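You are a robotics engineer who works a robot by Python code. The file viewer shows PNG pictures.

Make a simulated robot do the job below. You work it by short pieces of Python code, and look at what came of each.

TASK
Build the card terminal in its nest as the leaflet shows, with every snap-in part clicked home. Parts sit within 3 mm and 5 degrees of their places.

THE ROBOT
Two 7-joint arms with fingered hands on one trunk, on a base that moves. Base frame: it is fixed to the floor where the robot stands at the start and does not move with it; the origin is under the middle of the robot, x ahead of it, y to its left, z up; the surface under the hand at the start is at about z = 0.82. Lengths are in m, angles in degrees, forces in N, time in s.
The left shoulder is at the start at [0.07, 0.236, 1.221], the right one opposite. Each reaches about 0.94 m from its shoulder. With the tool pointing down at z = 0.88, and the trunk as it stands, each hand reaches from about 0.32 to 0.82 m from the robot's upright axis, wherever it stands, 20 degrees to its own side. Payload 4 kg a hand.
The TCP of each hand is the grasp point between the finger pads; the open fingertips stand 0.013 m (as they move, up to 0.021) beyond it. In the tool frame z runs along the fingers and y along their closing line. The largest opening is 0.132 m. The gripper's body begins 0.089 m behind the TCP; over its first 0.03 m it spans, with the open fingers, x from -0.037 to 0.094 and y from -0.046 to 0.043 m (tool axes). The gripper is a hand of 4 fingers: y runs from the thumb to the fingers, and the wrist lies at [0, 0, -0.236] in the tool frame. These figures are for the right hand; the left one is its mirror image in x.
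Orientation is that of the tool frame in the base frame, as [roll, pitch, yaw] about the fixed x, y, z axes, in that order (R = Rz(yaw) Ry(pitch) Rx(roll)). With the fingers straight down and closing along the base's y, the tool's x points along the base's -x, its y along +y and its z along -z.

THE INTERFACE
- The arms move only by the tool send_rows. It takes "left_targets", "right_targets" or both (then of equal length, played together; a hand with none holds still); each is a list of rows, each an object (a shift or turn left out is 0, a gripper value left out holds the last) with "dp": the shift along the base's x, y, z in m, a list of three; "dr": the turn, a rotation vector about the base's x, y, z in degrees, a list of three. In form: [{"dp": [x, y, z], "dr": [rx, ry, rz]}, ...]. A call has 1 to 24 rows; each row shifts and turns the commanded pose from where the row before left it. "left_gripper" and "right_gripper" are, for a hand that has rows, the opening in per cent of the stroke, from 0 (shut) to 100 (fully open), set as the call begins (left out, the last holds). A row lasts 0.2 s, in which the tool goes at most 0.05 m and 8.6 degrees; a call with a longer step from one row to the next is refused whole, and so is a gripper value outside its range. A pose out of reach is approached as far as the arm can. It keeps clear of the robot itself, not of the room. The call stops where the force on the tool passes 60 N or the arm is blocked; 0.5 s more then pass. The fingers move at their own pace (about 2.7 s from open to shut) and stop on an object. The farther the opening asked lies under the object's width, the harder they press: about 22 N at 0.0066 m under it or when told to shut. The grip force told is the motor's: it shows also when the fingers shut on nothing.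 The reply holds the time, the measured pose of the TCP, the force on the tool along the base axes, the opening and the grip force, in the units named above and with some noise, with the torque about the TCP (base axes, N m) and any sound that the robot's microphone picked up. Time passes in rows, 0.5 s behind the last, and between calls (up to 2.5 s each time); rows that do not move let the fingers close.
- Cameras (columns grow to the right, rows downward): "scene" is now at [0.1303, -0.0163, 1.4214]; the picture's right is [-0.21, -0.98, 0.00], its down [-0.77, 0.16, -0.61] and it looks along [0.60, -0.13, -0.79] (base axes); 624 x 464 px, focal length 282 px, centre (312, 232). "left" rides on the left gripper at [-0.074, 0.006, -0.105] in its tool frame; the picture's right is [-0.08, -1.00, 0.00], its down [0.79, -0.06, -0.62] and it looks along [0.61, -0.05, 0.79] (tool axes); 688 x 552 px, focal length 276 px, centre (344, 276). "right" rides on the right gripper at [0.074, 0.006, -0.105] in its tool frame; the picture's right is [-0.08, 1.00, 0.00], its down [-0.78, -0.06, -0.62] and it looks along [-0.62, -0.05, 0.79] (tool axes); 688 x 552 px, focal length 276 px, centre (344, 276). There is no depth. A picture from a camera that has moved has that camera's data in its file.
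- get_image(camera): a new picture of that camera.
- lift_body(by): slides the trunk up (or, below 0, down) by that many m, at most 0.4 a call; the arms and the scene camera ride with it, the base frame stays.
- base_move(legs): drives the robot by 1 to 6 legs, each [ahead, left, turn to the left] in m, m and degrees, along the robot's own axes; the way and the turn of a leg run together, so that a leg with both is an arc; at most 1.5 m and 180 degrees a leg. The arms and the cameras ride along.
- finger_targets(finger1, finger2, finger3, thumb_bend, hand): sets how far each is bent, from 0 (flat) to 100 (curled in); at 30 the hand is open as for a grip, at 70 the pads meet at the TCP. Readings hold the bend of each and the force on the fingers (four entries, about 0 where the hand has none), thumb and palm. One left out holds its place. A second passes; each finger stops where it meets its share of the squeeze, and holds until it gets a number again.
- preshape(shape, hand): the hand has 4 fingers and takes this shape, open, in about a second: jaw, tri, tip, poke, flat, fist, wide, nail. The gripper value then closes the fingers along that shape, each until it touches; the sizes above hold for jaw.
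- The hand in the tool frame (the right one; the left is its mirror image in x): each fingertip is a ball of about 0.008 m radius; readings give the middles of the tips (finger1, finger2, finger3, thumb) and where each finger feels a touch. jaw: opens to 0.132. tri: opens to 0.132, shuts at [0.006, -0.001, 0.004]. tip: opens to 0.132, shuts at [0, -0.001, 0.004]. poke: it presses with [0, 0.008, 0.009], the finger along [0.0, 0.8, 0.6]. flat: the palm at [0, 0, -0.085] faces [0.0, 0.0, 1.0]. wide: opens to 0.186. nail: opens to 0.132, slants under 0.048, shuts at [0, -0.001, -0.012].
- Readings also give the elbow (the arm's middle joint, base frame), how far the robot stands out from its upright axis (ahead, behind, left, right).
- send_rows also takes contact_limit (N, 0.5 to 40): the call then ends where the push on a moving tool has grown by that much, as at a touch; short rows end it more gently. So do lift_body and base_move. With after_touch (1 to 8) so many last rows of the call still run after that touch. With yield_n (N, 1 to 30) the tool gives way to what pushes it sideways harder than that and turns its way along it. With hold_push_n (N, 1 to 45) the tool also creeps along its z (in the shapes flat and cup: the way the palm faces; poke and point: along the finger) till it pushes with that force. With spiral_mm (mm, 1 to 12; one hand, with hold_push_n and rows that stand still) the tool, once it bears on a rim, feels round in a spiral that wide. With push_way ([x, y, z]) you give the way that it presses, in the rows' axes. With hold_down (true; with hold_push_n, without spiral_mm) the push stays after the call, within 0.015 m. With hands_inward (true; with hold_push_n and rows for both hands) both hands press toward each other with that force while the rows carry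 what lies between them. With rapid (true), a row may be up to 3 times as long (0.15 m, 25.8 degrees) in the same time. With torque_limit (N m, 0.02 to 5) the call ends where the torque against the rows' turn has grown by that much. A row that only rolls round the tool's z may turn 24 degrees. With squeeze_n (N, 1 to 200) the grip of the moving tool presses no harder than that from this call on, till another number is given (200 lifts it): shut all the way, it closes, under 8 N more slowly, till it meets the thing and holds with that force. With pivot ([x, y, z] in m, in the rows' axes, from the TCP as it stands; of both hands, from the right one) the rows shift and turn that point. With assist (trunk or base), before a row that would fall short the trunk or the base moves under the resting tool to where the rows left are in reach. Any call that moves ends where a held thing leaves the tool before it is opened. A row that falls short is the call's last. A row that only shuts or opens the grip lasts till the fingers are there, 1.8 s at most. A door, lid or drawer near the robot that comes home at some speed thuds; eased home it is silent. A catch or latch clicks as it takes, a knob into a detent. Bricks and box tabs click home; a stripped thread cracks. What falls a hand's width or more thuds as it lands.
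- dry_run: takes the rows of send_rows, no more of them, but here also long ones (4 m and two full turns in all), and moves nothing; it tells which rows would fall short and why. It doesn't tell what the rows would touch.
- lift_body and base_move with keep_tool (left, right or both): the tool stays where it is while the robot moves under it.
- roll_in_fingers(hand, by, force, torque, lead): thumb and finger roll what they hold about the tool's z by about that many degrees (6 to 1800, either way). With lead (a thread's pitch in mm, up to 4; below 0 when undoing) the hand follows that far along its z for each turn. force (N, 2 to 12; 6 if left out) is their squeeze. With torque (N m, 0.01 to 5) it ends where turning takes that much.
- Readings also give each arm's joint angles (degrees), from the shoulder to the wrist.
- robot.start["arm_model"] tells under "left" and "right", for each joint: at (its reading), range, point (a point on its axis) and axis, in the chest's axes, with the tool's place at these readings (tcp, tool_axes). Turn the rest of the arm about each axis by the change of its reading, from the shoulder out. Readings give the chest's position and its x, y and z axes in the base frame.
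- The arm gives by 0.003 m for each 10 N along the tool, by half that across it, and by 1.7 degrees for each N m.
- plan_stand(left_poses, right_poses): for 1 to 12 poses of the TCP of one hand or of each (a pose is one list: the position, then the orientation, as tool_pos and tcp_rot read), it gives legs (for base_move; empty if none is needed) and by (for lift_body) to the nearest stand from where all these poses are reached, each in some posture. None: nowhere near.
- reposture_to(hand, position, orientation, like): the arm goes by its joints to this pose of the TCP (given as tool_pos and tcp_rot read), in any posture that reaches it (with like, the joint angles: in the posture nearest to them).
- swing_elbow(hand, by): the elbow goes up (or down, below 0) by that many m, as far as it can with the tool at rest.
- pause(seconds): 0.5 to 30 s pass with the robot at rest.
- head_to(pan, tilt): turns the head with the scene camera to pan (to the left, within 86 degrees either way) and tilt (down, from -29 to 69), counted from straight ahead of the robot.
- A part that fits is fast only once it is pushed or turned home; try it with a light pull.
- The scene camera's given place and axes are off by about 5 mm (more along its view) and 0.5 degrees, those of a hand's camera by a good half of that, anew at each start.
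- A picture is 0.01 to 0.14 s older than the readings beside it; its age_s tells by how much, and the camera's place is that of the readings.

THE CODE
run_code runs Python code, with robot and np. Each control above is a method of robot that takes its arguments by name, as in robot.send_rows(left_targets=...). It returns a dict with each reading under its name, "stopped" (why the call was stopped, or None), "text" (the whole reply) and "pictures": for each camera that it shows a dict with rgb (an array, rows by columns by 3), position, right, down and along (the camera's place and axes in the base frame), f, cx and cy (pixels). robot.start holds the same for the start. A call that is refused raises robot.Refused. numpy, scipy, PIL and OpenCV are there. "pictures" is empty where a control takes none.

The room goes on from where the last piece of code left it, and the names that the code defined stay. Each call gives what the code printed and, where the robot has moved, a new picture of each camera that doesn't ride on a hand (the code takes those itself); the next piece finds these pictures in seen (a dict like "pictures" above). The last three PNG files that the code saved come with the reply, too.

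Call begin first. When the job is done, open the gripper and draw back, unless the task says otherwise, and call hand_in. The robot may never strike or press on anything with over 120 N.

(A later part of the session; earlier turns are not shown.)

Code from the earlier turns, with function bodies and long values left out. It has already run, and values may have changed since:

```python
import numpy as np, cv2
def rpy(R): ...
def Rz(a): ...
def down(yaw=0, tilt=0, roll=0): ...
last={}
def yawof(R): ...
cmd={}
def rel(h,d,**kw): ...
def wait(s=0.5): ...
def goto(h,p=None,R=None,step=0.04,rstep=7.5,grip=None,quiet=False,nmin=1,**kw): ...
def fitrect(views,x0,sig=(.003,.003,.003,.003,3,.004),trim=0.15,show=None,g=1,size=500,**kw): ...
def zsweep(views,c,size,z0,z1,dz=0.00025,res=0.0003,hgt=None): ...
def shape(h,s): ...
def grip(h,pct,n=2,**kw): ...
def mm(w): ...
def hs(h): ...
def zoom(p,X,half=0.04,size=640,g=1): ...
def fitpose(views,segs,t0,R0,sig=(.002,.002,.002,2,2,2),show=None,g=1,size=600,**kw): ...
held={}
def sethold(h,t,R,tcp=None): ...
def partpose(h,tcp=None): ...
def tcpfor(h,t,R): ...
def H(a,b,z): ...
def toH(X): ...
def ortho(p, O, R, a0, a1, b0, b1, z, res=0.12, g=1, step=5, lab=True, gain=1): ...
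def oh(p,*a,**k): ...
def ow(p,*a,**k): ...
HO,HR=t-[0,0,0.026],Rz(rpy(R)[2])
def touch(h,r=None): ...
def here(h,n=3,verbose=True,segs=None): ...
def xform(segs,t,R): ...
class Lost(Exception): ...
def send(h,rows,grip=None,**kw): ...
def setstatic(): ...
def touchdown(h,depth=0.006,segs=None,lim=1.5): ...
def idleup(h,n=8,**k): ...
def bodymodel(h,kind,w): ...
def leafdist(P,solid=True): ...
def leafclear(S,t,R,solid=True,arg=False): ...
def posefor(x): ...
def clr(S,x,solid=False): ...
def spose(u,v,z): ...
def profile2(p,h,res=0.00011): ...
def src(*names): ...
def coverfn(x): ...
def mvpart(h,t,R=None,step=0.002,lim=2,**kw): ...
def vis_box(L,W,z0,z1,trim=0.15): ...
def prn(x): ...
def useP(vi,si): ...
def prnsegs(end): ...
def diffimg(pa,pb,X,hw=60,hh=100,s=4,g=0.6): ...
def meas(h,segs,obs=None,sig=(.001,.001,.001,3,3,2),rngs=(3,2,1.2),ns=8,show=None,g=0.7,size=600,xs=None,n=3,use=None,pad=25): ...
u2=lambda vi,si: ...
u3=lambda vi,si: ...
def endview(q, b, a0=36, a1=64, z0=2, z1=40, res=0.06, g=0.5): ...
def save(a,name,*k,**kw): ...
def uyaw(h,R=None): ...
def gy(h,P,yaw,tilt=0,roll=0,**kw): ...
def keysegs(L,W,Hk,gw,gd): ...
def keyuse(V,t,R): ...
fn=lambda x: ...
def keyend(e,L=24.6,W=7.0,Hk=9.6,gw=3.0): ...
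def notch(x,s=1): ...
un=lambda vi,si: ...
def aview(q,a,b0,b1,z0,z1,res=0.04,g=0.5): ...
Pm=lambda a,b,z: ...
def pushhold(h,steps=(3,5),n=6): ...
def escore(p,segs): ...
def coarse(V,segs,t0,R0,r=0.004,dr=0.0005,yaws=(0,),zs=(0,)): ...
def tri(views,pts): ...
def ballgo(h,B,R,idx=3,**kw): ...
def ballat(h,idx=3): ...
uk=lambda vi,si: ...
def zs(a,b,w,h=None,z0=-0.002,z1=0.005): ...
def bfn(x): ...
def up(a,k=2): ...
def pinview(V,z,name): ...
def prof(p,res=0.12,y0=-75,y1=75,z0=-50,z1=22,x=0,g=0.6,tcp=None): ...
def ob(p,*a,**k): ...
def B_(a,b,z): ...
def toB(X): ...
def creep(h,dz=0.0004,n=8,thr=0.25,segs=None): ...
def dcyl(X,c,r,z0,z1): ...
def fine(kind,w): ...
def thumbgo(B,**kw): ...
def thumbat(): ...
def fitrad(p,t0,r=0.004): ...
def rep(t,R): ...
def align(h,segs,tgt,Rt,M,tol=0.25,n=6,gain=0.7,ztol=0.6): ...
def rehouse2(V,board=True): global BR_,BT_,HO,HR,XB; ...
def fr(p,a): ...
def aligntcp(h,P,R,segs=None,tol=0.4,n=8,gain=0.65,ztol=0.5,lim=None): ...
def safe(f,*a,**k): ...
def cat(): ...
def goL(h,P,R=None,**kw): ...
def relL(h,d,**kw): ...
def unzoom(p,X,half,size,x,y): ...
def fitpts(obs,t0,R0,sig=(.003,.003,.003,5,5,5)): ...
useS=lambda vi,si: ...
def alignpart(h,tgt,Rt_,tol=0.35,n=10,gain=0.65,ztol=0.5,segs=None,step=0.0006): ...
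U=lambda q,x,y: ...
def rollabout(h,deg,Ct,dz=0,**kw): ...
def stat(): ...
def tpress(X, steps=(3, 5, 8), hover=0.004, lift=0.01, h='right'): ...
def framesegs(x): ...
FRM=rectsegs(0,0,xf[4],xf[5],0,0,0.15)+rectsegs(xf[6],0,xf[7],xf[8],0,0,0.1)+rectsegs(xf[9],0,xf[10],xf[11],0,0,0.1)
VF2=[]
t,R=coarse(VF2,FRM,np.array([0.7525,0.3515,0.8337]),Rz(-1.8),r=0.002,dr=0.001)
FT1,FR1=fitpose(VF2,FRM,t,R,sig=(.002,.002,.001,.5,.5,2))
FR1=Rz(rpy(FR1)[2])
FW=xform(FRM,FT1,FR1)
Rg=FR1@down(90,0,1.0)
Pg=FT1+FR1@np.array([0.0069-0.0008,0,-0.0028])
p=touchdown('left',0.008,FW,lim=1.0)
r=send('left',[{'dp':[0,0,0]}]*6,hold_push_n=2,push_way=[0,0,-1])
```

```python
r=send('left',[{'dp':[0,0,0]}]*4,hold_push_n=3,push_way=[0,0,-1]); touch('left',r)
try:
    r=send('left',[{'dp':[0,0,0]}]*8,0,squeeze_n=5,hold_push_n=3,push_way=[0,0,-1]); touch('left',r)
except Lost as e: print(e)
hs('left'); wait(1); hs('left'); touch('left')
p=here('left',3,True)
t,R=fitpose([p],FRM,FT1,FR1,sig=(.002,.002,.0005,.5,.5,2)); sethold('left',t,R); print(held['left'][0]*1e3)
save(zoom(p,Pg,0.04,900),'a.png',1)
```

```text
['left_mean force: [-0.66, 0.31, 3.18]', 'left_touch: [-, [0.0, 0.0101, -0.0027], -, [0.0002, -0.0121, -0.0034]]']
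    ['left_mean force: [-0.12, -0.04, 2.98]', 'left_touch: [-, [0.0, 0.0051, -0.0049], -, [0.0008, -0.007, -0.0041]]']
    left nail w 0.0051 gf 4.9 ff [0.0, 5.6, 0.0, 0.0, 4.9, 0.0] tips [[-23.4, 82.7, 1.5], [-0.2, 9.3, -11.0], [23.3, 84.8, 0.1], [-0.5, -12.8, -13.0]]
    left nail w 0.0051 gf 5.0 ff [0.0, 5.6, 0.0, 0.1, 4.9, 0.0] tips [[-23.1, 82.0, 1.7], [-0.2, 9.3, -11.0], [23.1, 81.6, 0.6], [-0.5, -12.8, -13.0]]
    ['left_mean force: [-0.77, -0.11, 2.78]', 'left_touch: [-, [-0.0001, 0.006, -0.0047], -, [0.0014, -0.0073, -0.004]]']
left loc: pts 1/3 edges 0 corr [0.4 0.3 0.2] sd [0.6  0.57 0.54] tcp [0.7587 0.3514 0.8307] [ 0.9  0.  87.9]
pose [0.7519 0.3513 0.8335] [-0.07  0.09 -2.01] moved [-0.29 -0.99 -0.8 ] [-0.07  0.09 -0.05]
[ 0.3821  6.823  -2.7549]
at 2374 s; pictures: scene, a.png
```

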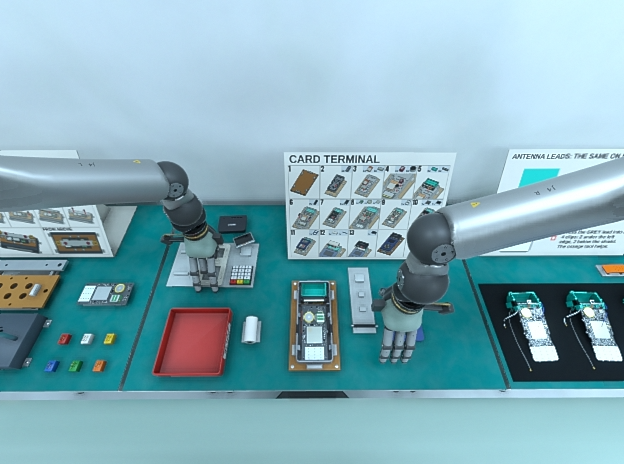

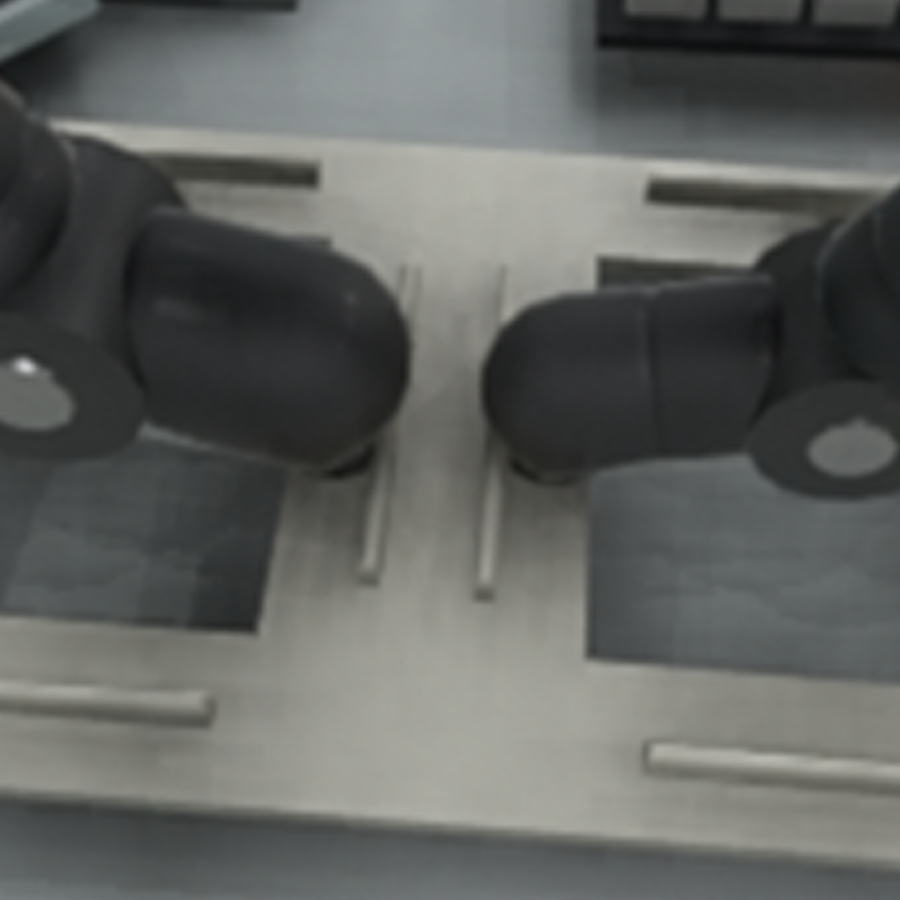

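```python
try:
    rel('left',[0,0,0.004],step=0.001,quiet=True)
except Lost as e: print(e)
wait(0.5); hs('left'); touch('left')
V,t,R=meas('left',FRM,sig=(.002,.002,.002,4,4,2),show='a.png',g=1,size=800); print(held['left'][0]*1e3)
```

```text
left nail w 0.0046 gf 4.6 ff [0.0, 4.3, 0.0, 0.0, 4.6, 0.0] tips [[-23.1, 82.0, 1.7], [0.1, 10.1, -10.1], [23.1, 81.6, 0.6], [-0.4, -12.3, -12.7]]
    ['left_mean force: [0.07, 0.51, 0.08]', 'left_touch: [-, [-0.0001, 0.0056, -0.0048], -, [0.0001, -0.0064, -0.0038]]']
   part H [162.58 282.14   6.87] rpy [-0.14 -0.84 -2.05] | slip [ 0.12 -0.02 -0.44] [-0.1 -0.9  0. ] | tcp [169.3 282.3   4.5] ff [0.0, 4.3, 0.0, 0.0, 4.7, 0.0]
[ 0.3928  6.6966 -2.3126]
at 2376 s; pictures: scene, a.png
```

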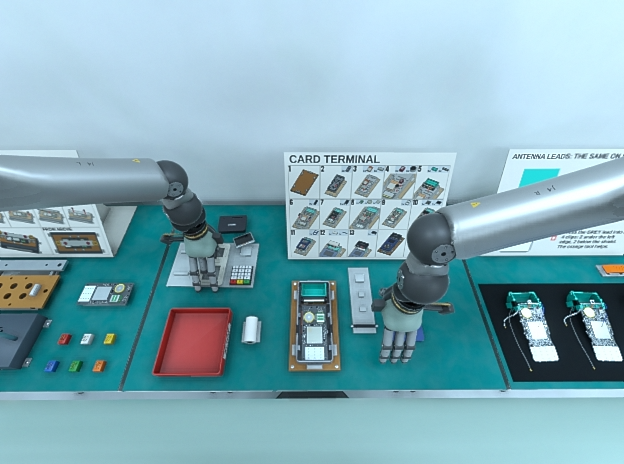

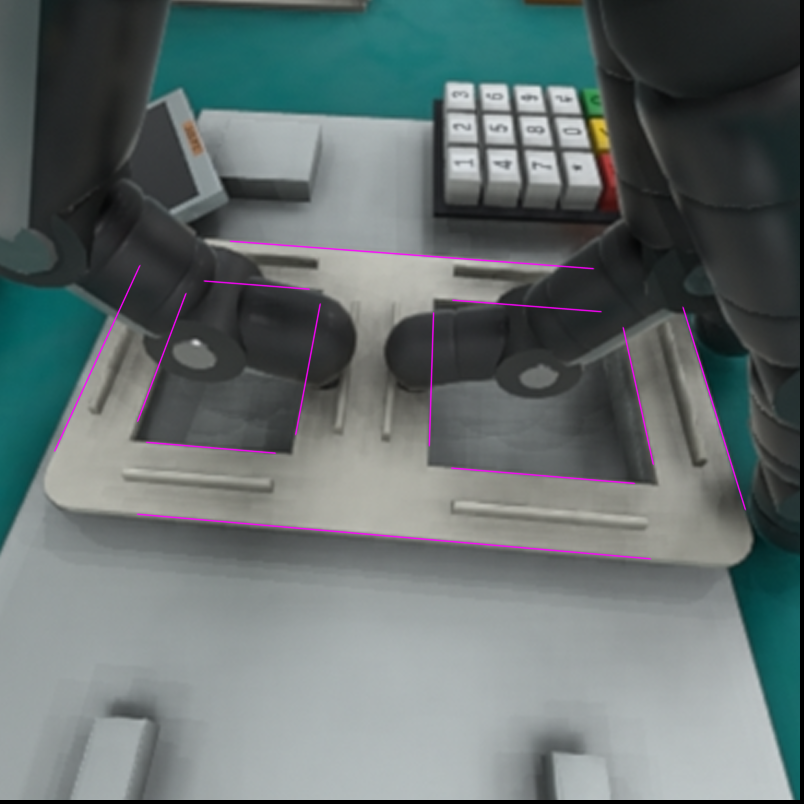

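```python
idleup('left'); hs('left'); touch('left')
V,t,R=meas('left',FRM,sig=(.002,.002,.002,4,4,2)); print(held['left'][0]*1e3)
rows=[{'dp':d} for d in [[0,0,0.008],[0,0,0],[0,0,-0.007],[0,0,0],[0,0.008,0],[0,-0.008,0],[0,-0.008,0],[0,0.008,0],[0.003,0,0.004],[-0.003,0,-0.005]]]
for k in range(2):
    try: r=send('left',rows)
    except Lost as e: print(e); break
    wait(0.5); touch('left')
    V,t,R=meas('left',FRM,sig=(.002,.002,.002,4,4,2)); print(held['left'][0]*1e3)
```

```text
idle z [-0.0049 -0.0129] calls 8
    left fingers w 0.0946 gf 4.5 ff [0.0, 4.3, 0.0, 0.0, 4.5, 0.0] tips [[-23.7, 94.3, -4.9], [0.1, 10.1, -10.1], [23.4, 103.7, -12.9], [-0.4, -12.3, -12.7]]
    ['left_mean force: [-0.14, 0.15, -0.03]', 'left_touch: [-, [-0.0002, 0.0053, -0.0039], -, [0.0001, -0.007, -0.0039]]']
   part H [162.57 282.16   6.85] rpy [-0.14 -0.91 -2.01] | slip [-0.01  0.02  0.  ] [ 0.  -0.1  0. ] | tcp [169.2 282.3   4.4] ff [0.1, 4.3, 0.0, 0.1, 4.5, 0.0]
[ 0.3756  6.7054 -2.3148]
    ['left_mean force: [-0.16, 0.23, -0.49]', 'left_touch: [-, [-0.0004, 0.0054, -0.0037], -, [0.0001, -0.0071, -0.004]]']
   part H [162.95 281.77   6.97] rpy [-0.13 -0.94 -2.05] | slip [ 0.03 -0.01 -0.04] [ 0. -0. -0.] | tcp [169.6 281.9   4.6] ff [0.0, 4.3, 0.1, 0.0, 4.5, 0.0]
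[ 0.3811  6.6777 -2.2752]
    ['left_mean force: [-0.13, -0.24, -0.35]', 'left_touch: [-, [-0.0006, 0.0048, -0.0041], -, [-0.0007, -0.0069, -0.0037]]']
   part H [163.58 281.89   7.94] rpy [ 0.3  -1.44 -1.84] | slip [0.19 0.5  0.75] [ 0.4 -0.5  0.2] | tcp [170.  281.5   4.8] ff [0.0, 4.2, 0.0, 0.1, 4.4, 0.0]
[-0.1277  6.5137 -3.0286]
at 2390 s; pictures: scene
```

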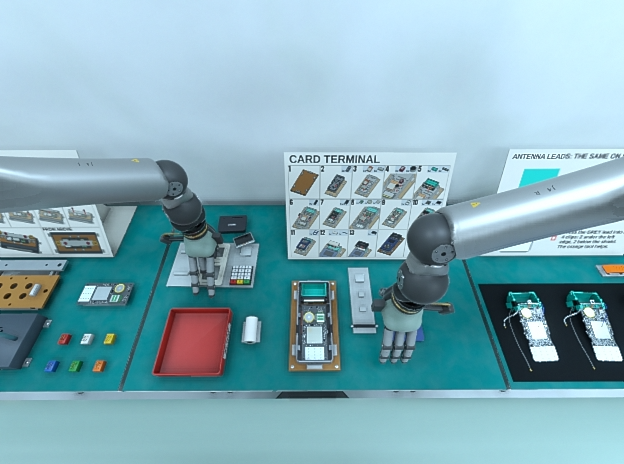

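```python
def carry(h,t,R=None,step=0.006,rstep=2):
    t0,R0=partpose(h); P,Rt=tcpfor(h,t,R0 if R is None else R)
    r=goto(h,P,Rt,step=step,rstep=rstep,quiet=True)
    ff=last[h+'_finger forces']
    if max(ff[:5])<1: raise Lost('no finger force %s'%ff)
    return r
carry('left',[0.752,0.351,0.852],Rz(-2),step=0.003); wait(0.5)
V,t,R=meas('left',FRM,sig=(.002,.002,.002,4,4,2)); print(held['left'][0]*1e3)
carry('left',[0.745,0.205,0.852],Rz(0)); wait(0.5)
V,t,R=meas('left',FRM,sig=(.002,.002,.002,4,4,2)); print(held['left'][0]*1e3)
carry('left',[0.70,0.18,0.871],Rz(0),step=0.005)
carry('left',H(-29.5,0,42),HR); wait(0.5); touch('left')
V,t,R=meas('left',FRM,obs='right',sig=(.002,.002,.002,3,3,2),show='a.png',g=1,size=750); print(held['left'][0]*1e3)
```

```text
part H [162.07 280.99  20.33] rpy [-0.42  0.18 -2.2 ] | slip [-0.34 -0.42 -0.71] [-0.6  0.1 -0.1] | tcp [168.8 281.   17.7] ff [0.0, 4.2, 0.0, 0.0, 4.4, 0.0]
[ 0.3075  6.8022 -2.3026]
   part H [157.63 137.54  24.13] rpy [ 0.06  0.1  -0.44] | slip [ 0.12 -0.12 -0.07] [ 0.2  0.1 -0.1] | tcp [164.2 137.9  21.6] ff [0.0, 4.3, 0.0, 0.0, 4.4, 0.0]
[ 0.4295  6.6788 -2.2402]
    ['left_mean force: [0.29, 0.22, 0.18]', 'left_touch: [-, [-0.0003, 0.0047, -0.0042], -, [-0.0003, -0.0057, -0.0031]]']
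   part H [-29.23   1.64  40.64] rpy [ 0.14  0.06 -0.1 ] | slip [-0.16 -0.39 -0.79] [-0.  -0.  -0.1] | tcp [-22.5   2.5  38.9] ff [0.1, 4.1, 0.0, 0.1, 4.1, 0.0]
[ 0.822   6.8051 -1.4449]
at 2411 s; pictures: scene, a.png
```

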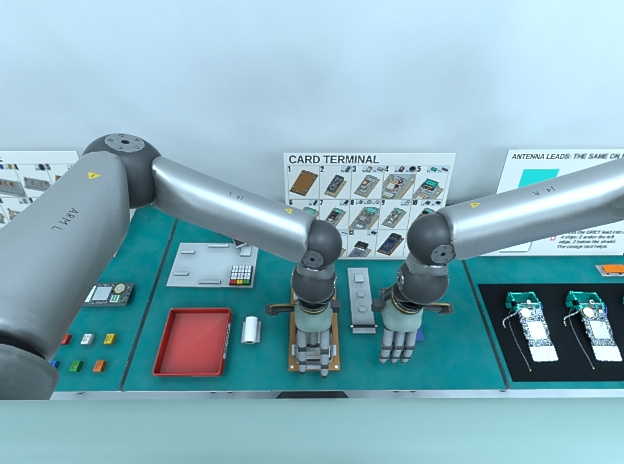

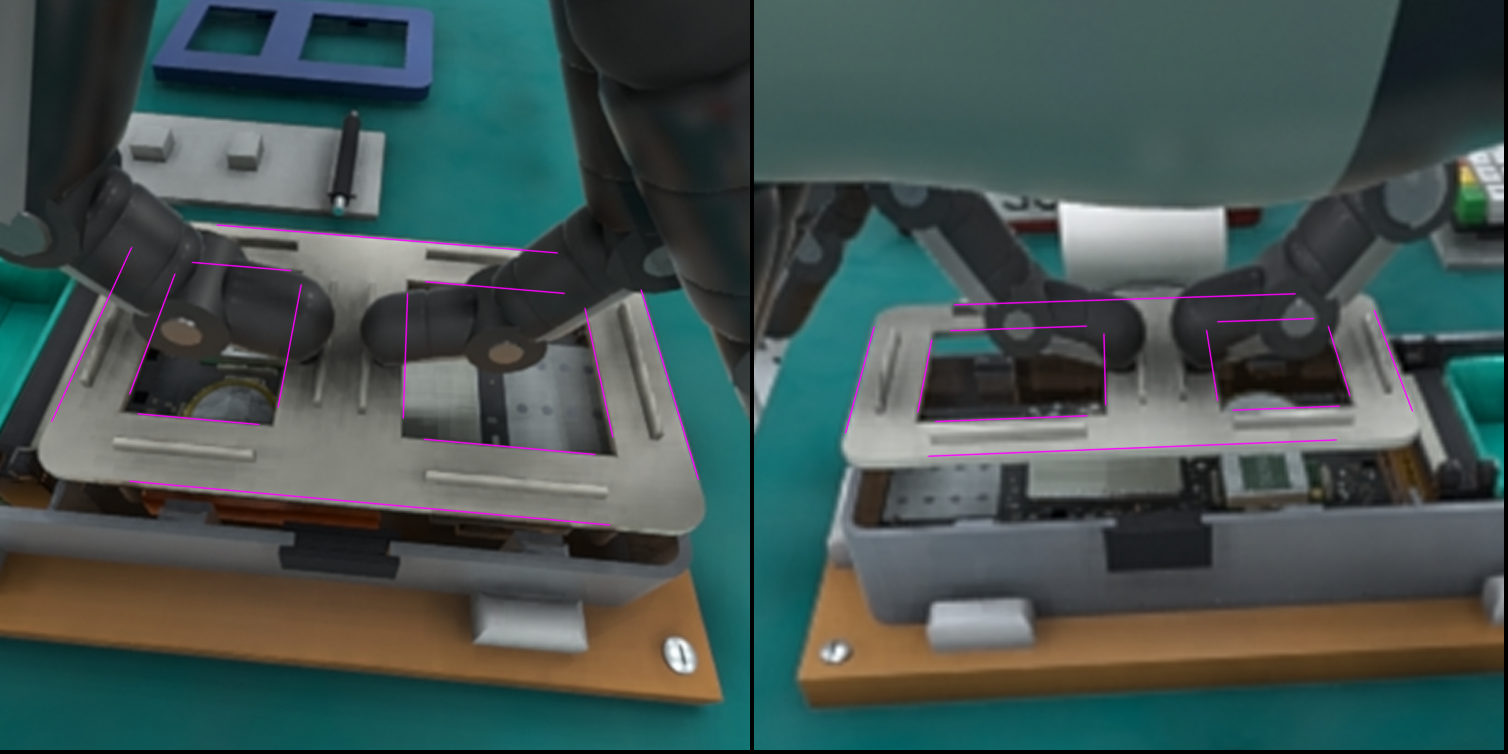

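```python
mvpart('left',H(-29.5,0,33),HR,step=0.002,lim=1.5); wait(0.5)
V,t,R=meas('left',FRM,obs='right',sig=(.001,.001,.001,2,2,1))
mvpart('left',H(-29.5,0,30),HR,step=0.001,lim=1.5); wait(0.5)
V,t,R=meas('left',FRM,obs='right',sig=(.001,.001,.001,2,2,1)); print(held['left'][0]*1e3); touch('left')
save(np.hstack([oh(p,-104,48,-48,48,26,res=0.15) for p in V]),'a.png',1)
```

```text
part H [-29.85   0.45  33.98] rpy [ 0.03 -0.84  0.37] | slip [-0.22  0.22  0.39] [-0.1 -0.9  0.5] | tcp [-22.9   1.   31.9] ff [0.1, 4.1, 0.1, 0.0, 4.1, 0.0]
   part H [-29.17  -0.2   29.83] rpy [-0.18 -0.09  0.24] | slip [0.2  0.09 0.11] [ 0.2  0.2 -0.1] | tcp [-22.4   0.3  27.6] ff [0.0, 4.2, 0.0, 0.1, 4.1, 0.1]
[ 0.509   6.8504 -1.937 ]
    ['left_mean force: [-0.32, 0.04, -0.16]', 'left_touch: [-, [-0.0002, 0.0047, -0.0037], -, [-0.0001, -0.0061, -0.0032]]']
at 2417 s; pictures: scene, a.png
```

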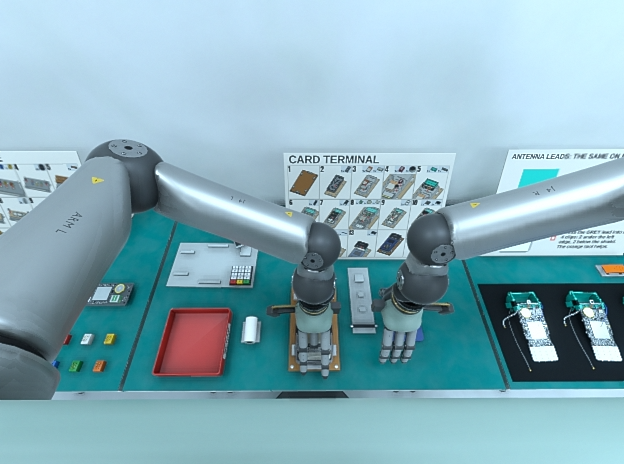

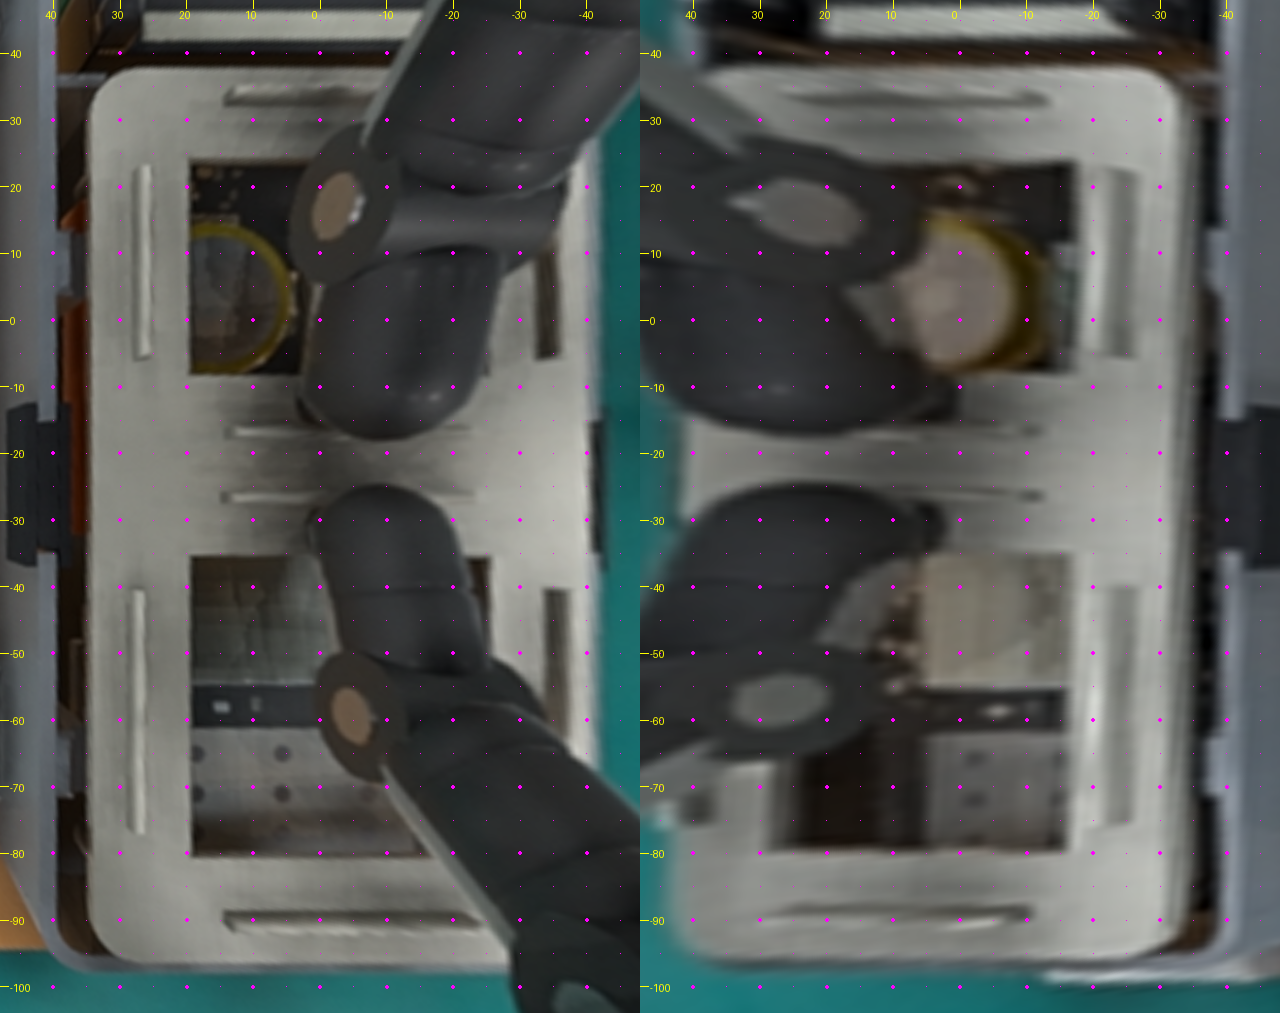

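```python
try:
    r=mvpart('left',H(-29.6,0,27),HR,step=0.0008,lim=1.2); wait(0.5)
    V,t,R=meas('left',FRM,obs='right',sig=(.001,.001,.001,2,2,1))
    if r['ok']:
        r=mvpart('left',H(-29.6,0,22.5),HR,step=0.0006,lim=1.2); wait(0.5); touch('left')
        V,t,R=meas('left',FRM,obs='right',sig=(.001,.001,.001,2,2,1))
except Lost as e: print(e)
print(held['left'][0]*1e3); hs('left')
save(np.hstack([oh(p,-104,48,-48,48,25,res=0.15) for p in V]),'a.png',1)
```

```text
part H [-29.84  -0.02  27.41] rpy [-0.47  0.09 -0.43] | slip [ 0.49 -0.11 -0.34] [-0.6  0.  -0.4] | tcp [-23.6   0.6  25.5] ff [0.0, 4.0, 0.1, 0.0, 4.5, 0.0]
   >> stopped in row 4 (left hand): the force on the tool changed by as much as was asked; the commanded pose now lies on the row's line, as far along as the tool got
    ['left_touch: [-, [0.0003, 0.0055, -0.0038], -, [-0.0004, -0.0081, -0.0028]]']
    ['left_mean force: [0.1, -0.21, -0.08]', 'left_touch: [-, [-0.0015, 0.0051, -0.004], -, [0.0003, -0.0072, -0.0031]]']
   part H [-30.21   0.29  26.58] rpy [-1.55 -0.5  -0.05] | slip [-0.38  0.05  0.21] [-1.1 -0.6  0.4] | tcp [-23.6   0.8  24.4] ff [0.0, 4.4, 0.1, 0.0, 4.3, 0.0]
[ 0.5677  6.7369 -1.8161]
    left fingers w 0.0946 gf 4.6 ff [0.0, 4.4, 0.1, 0.0, 4.3, 0.0] tips [[-23.7, 94.3, -4.9], [0.1, 10.1, -10.1], [23.4, 103.7, -12.9], [-0.9, -12.4, -13.3]]
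at 2422 s; pictures: scene, a.png
```

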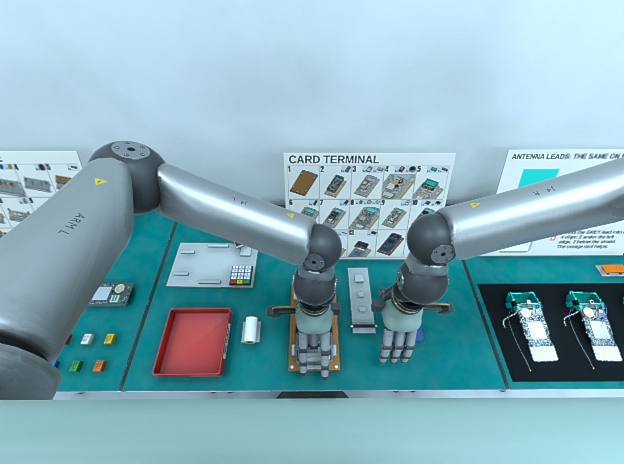

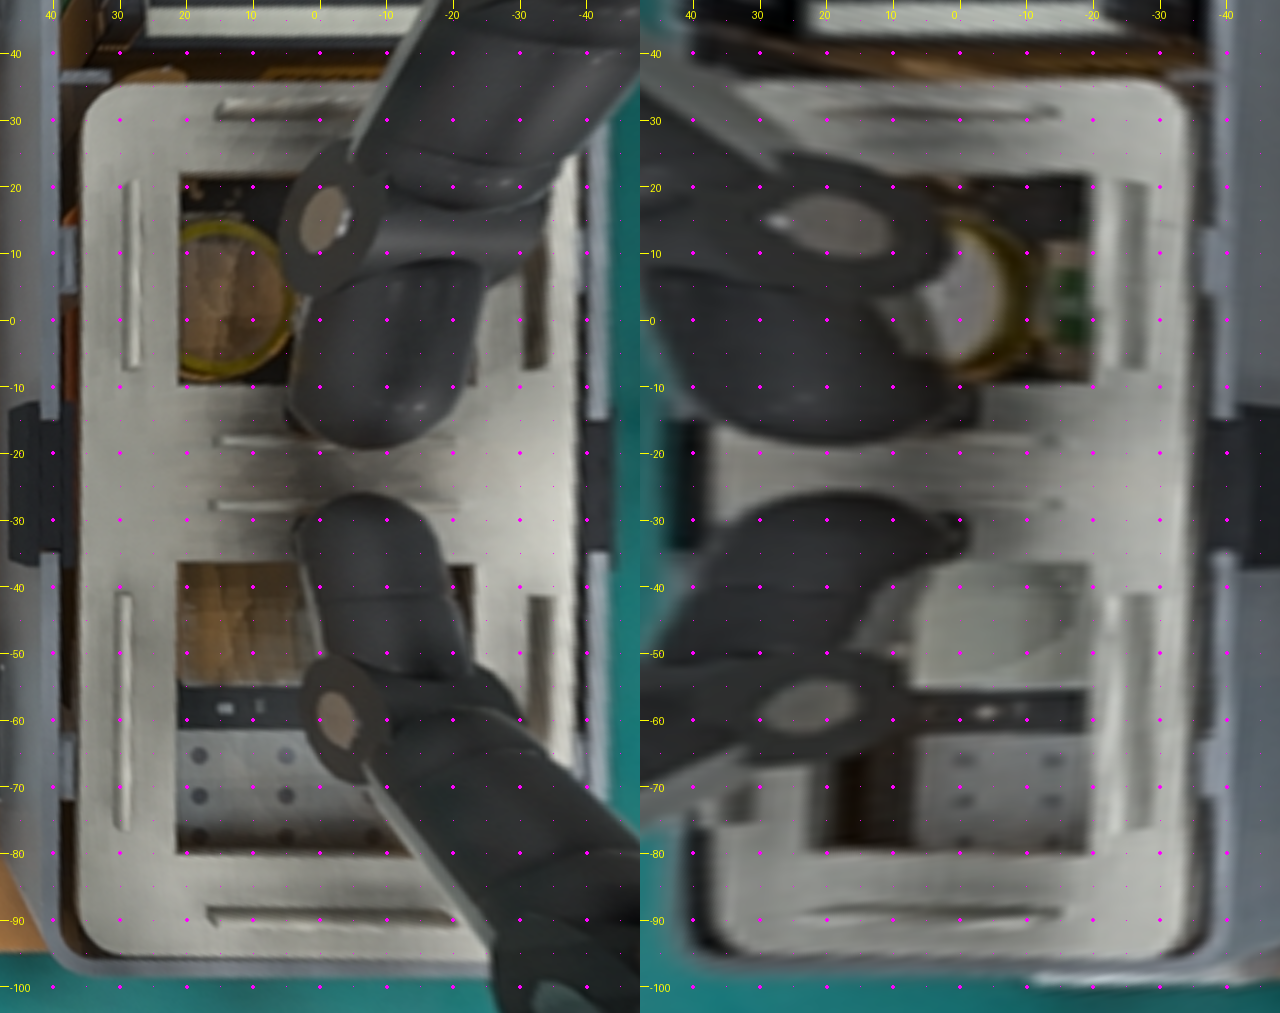

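```python
try:
    ok=pushhold('left',(3,)); 
    V,t,R=meas('left',FRM,obs='right',sig=(.001,.001,.001,2,2,1))
    if not ok:
        ok=pushhold('left',(6,)); V,t,R=meas('left',FRM,obs='right',sig=(.001,.001,.001,2,2,1))
except Lost as e: print(e)
hs('left')
save(np.hstack([zoom(V[1],H(-30,0,25),0.075,900),zoom(V[0],H(-30,0,25),0.075,900)]),'a.png',0.9)
```

```text
>> heard: snap
F 3 tcp [-22.9  -1.   22.2]
    ['left_mean force: [-0.05, 0.33, 1.96]', 'left_touch: [-, [-0.0011, 0.0047, -0.004], -, [0.0016, -0.007, -0.0042]]']
   part H [-29.72   0.1   25.36] rpy [-0.31  0.23 -0.28] | slip [ 0.33 -0.01  0.18] [ 1.2  0.8 -0.2] | tcp [-23.4   0.6  23. ] ff [0.0, 5.5, 0.0, 0.0, 5.7, 0.0]
    left fingers w 0.0947 gf 5.9 ff [0.0, 5.5, 0.0, 0.0, 5.7, 0.0] tips [[-23.7, 94.3, -4.9], [0.1, 10.1, -10.1], [23.4, 103.7, -12.9], [-0.9, -12.4, -13.3]]
at 2425 s; pictures: scene, a.png
```

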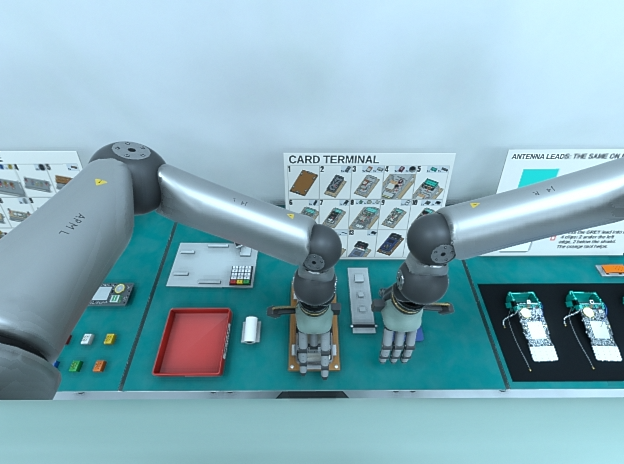

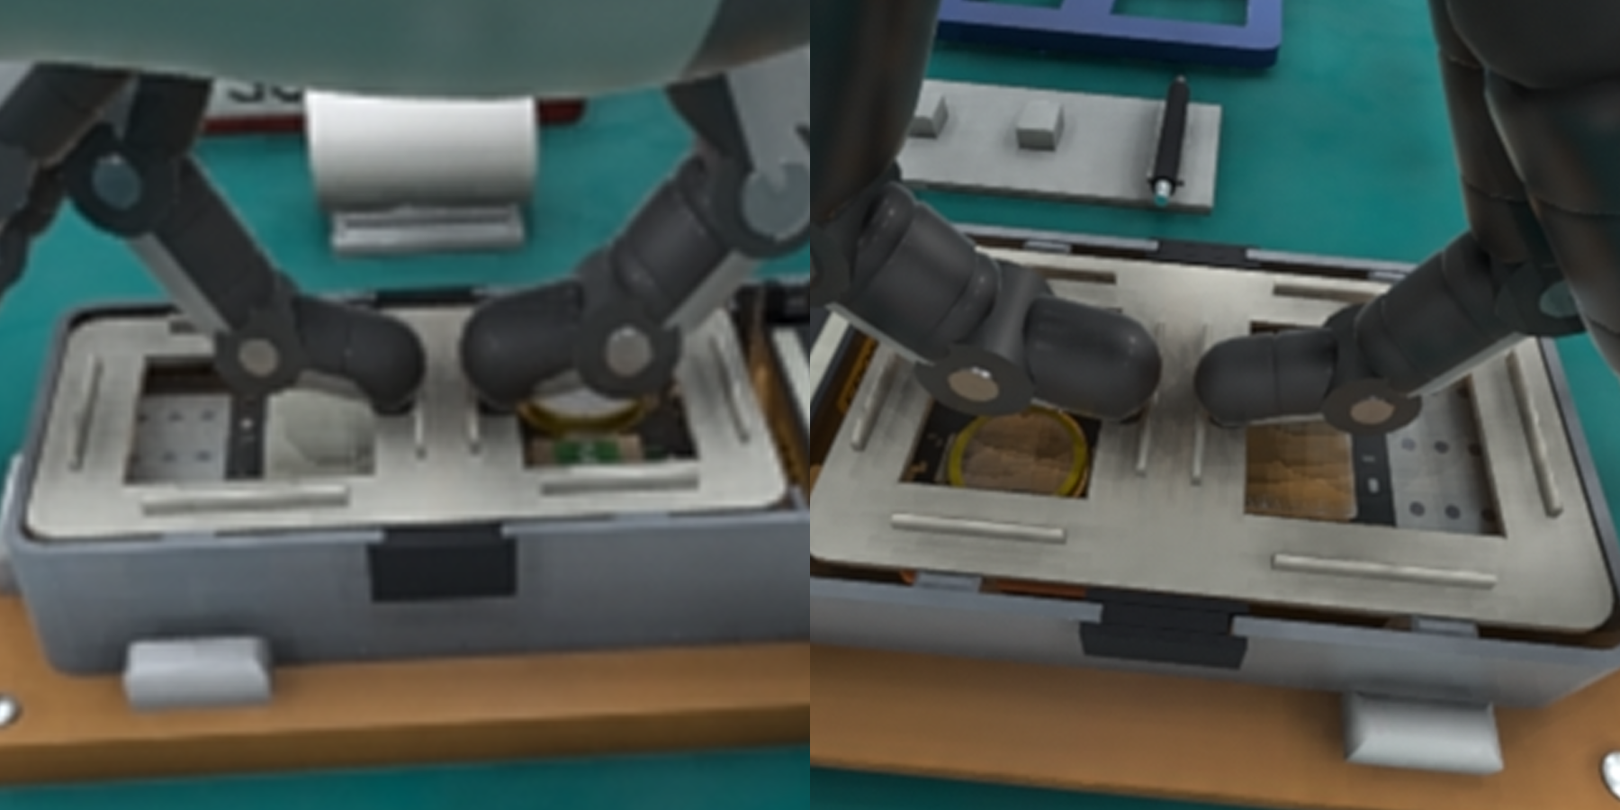

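```python
safe(lambda:grip('left',mm(11),4)); hs('left'); touch('left')
relL('left',[0,0,0.003],step=0.001); wait(0.5); hs('left'); touch('left')
relL('left',[0,0,0.035],step=0.008); shape('left','jaw'); grip('left',100,6); wait(0.5)
V=[here('left',3),here('right',3)]
FT2,FR2=fitpose(V,FRM,H(-29.6,0,25.2),HR,sig=(.001,.001,.001,1,1,1),show='a.png',size=750); print(toH(FT2),rpy(HR.T@FR2))
```

```text
left nail w 0.0109 gf 0.1 ff [0.1, 0.0, 0.0, 0.1, 0.9, 0.0] tips [[-23.7, 94.3, -4.9], [0.0, 12.7, -11.4], [23.4, 103.7, -12.9], [0.2, -16.1, -12.8]]
    ['left_mean force: [-0.38, -0.26, 1.04]', 'left_touch: [-, -, -, [0.0026, -0.0126, -0.0037]]']
    left nail w 0.0109 gf 0.0 ff [0.1, 0.0, 0.1, 0.0, 0.0, 0.0] tips [[-22.1, 101.5, -11.4], [-0.6, 13.8, -10.1], [23.3, 100.6, -10.7], [-0.4, -14.6, -12.0]]
    ['left_mean force: [0.07, -0.35, -0.42]']
left loc: pts 90/104 edges 64 corr [-0.5  1.  -0.1] sd [0.09 0.09 0.1 ] tcp [0.5656 0.071  0.8894] [ 2.91 -0.15 89.61]
right loc: pts 155/173 edges 63 corr [0.1 0.3 0.2] sd [0.17 0.13 0.13] tcp [ 0.5653 -0.0999  0.8896] [-0.11 -0.29 90.08]
pose [0.5595 0.0696 0.8545] [-0.44  0.34 -0.24] moved [-0.1  -0.02 -0.04] [-0.44  0.34 -0.31]
[-29.6953  -0.0196  25.1617] [-0.4375  0.3418 -0.3126]
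at 2433 s; pictures: scene, a.png
```

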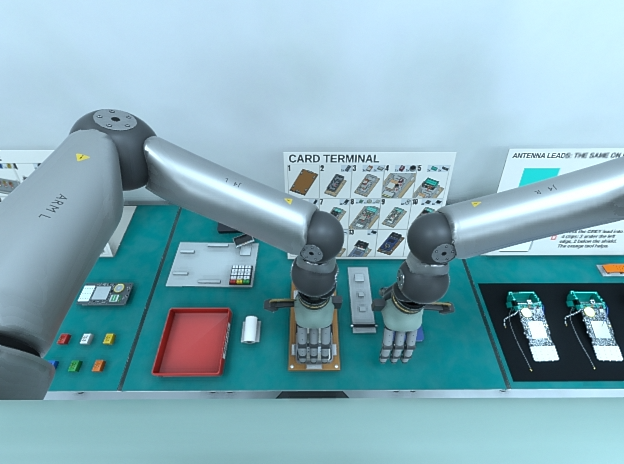

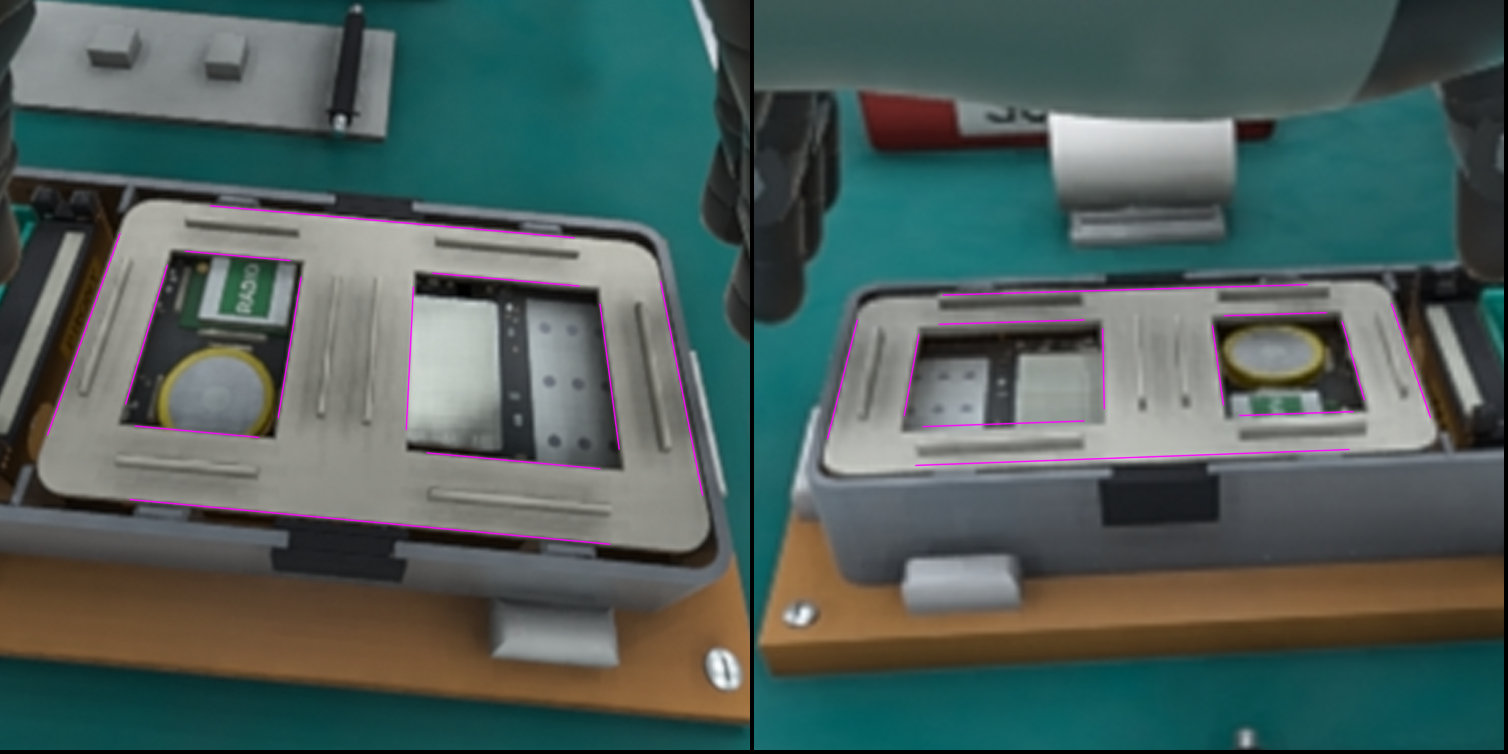

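```python
goL('left',[0.62,0.2,0.91],down(90))
VK=[]
for P,y in [([0.716,0.268,0.875],90),([0.68,0.30,0.885],90),([0.76,0.215,0.885],90),([0.80,0.30,0.88],90)]:
    goL('left',P,down(y)); wait(0.5); VK.append(here('left',4))
save(np.hstack([zoom(p,[0.716,0.268,0.836],0.045,700) for p in VK[:2]]),'a.png',1)
save(np.hstack([ow(p,680,752,232,304,832.5,res=0.14,step=5) for p in VK[:3]]),'b.png',1)
save(np.hstack([zoom(p,[0.825,0.277,0.828],0.06,700) for p in VK[2:4]]),'c.png',1)
```

```text
left loc: pts 12/18 edges 36 corr [0.7 0.6 0.4] sd [0.2  0.44 0.29] tcp [0.716  0.2671 0.8751] [ 0.2  -0.1  89.81]
left loc: pts 13/18 edges 18 corr [ 0.3  0.  -0.4] sd [0.37 0.61 0.38] tcp [0.6798 0.3004 0.8854] [-0.28 -0.11 90.31]
left loc: pts 12/16 edges 22 corr [-0.7  0.7 -0.2] sd [0.16 0.31 0.22] tcp [0.7604 0.2147 0.8855] [ 0.18  0.3  89.88]
left loc: pts 1/2 edges 0 corr [-0.1 -0.4 -0. ] sd [0.54 0.28 0.65] tcp [0.8009 0.2976 0.8785] [ 0.  -0.3 89.9]
at 2444 s; pictures: scene, a.png, b.png, c.png
```

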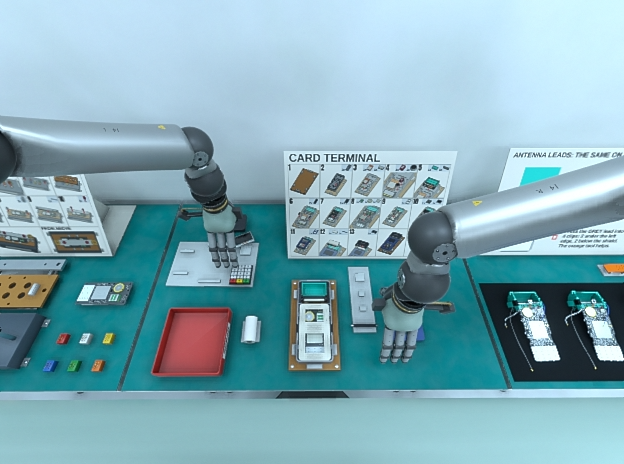

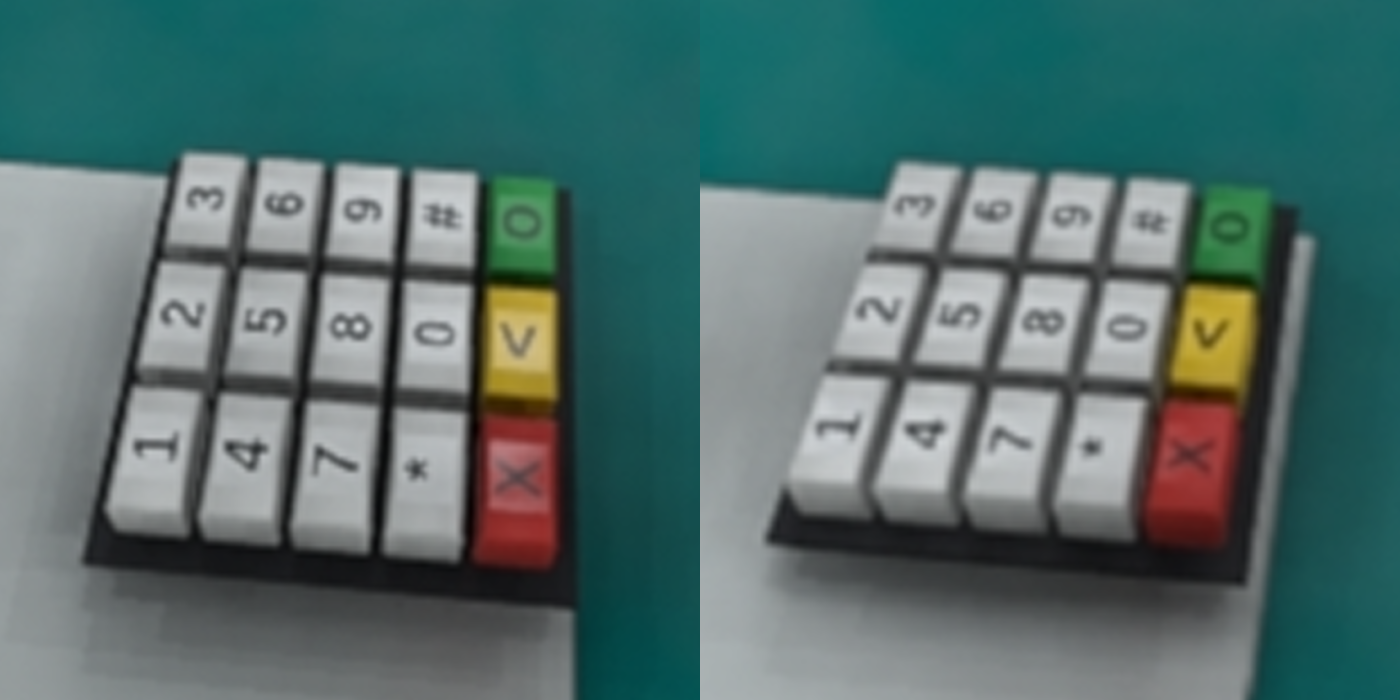

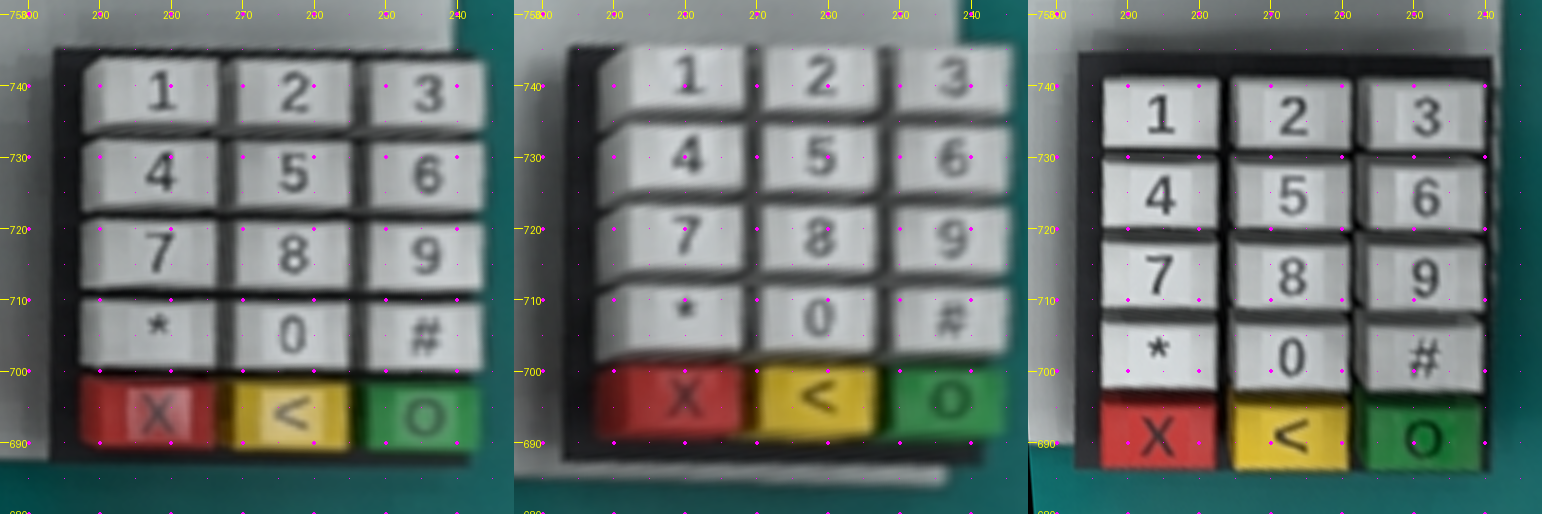

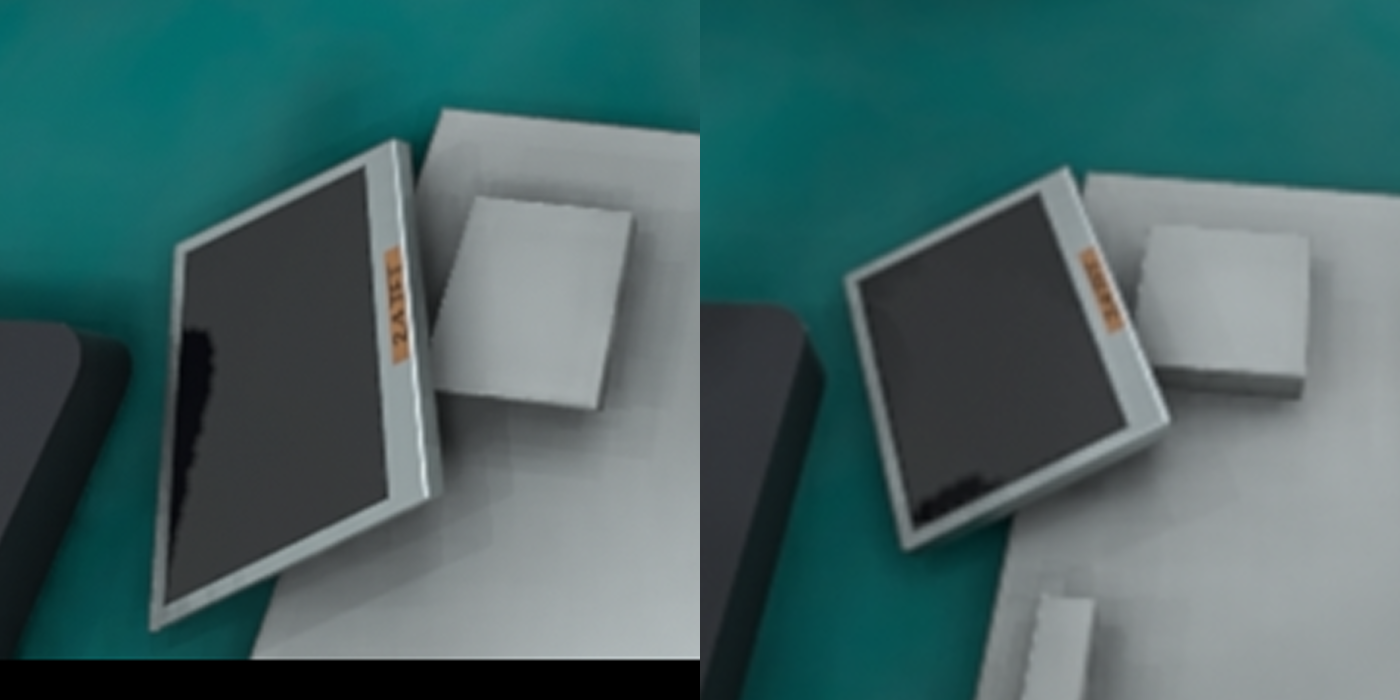

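```python
print(zsweep(VK[:3],[0.716,0.268],0.04,0.832,0.846))
use=lambda vi,si: not (si==2 and vi<2) and not (vi==1 and si==1) and not (vi==2 and si==0)
xk=fitrect(VK[:3],[0.716,0.268,0.0575,0.0575,-0.7,0.8325],sig=(.002,.002,.002,.002,2,.002),show='a.png',use=use,g=0.6)
zk=zsweep(VK[:3],[0.716,0.268],0.04,0.832,0.846)[0]
save(np.hstack([ortho(p,np.array([xk[0],xk[1],zk]),Rz(xk[4]),-34,34,-34,34,0,res=0.13,g=0.8) for p in VK[:3]]),'b.png',1)
```

```text
(np.float64(0.8425), np.float64(0.942))
fit [ 0.71581  0.26893  0.05772  0.05663 -0.53768  0.83349] sd [0.00004 0.00005 0.00008 0.00008 0.11026 0.00017] med|r| 0.12 n=64
at 2444 s; pictures: a.png, b.png
```

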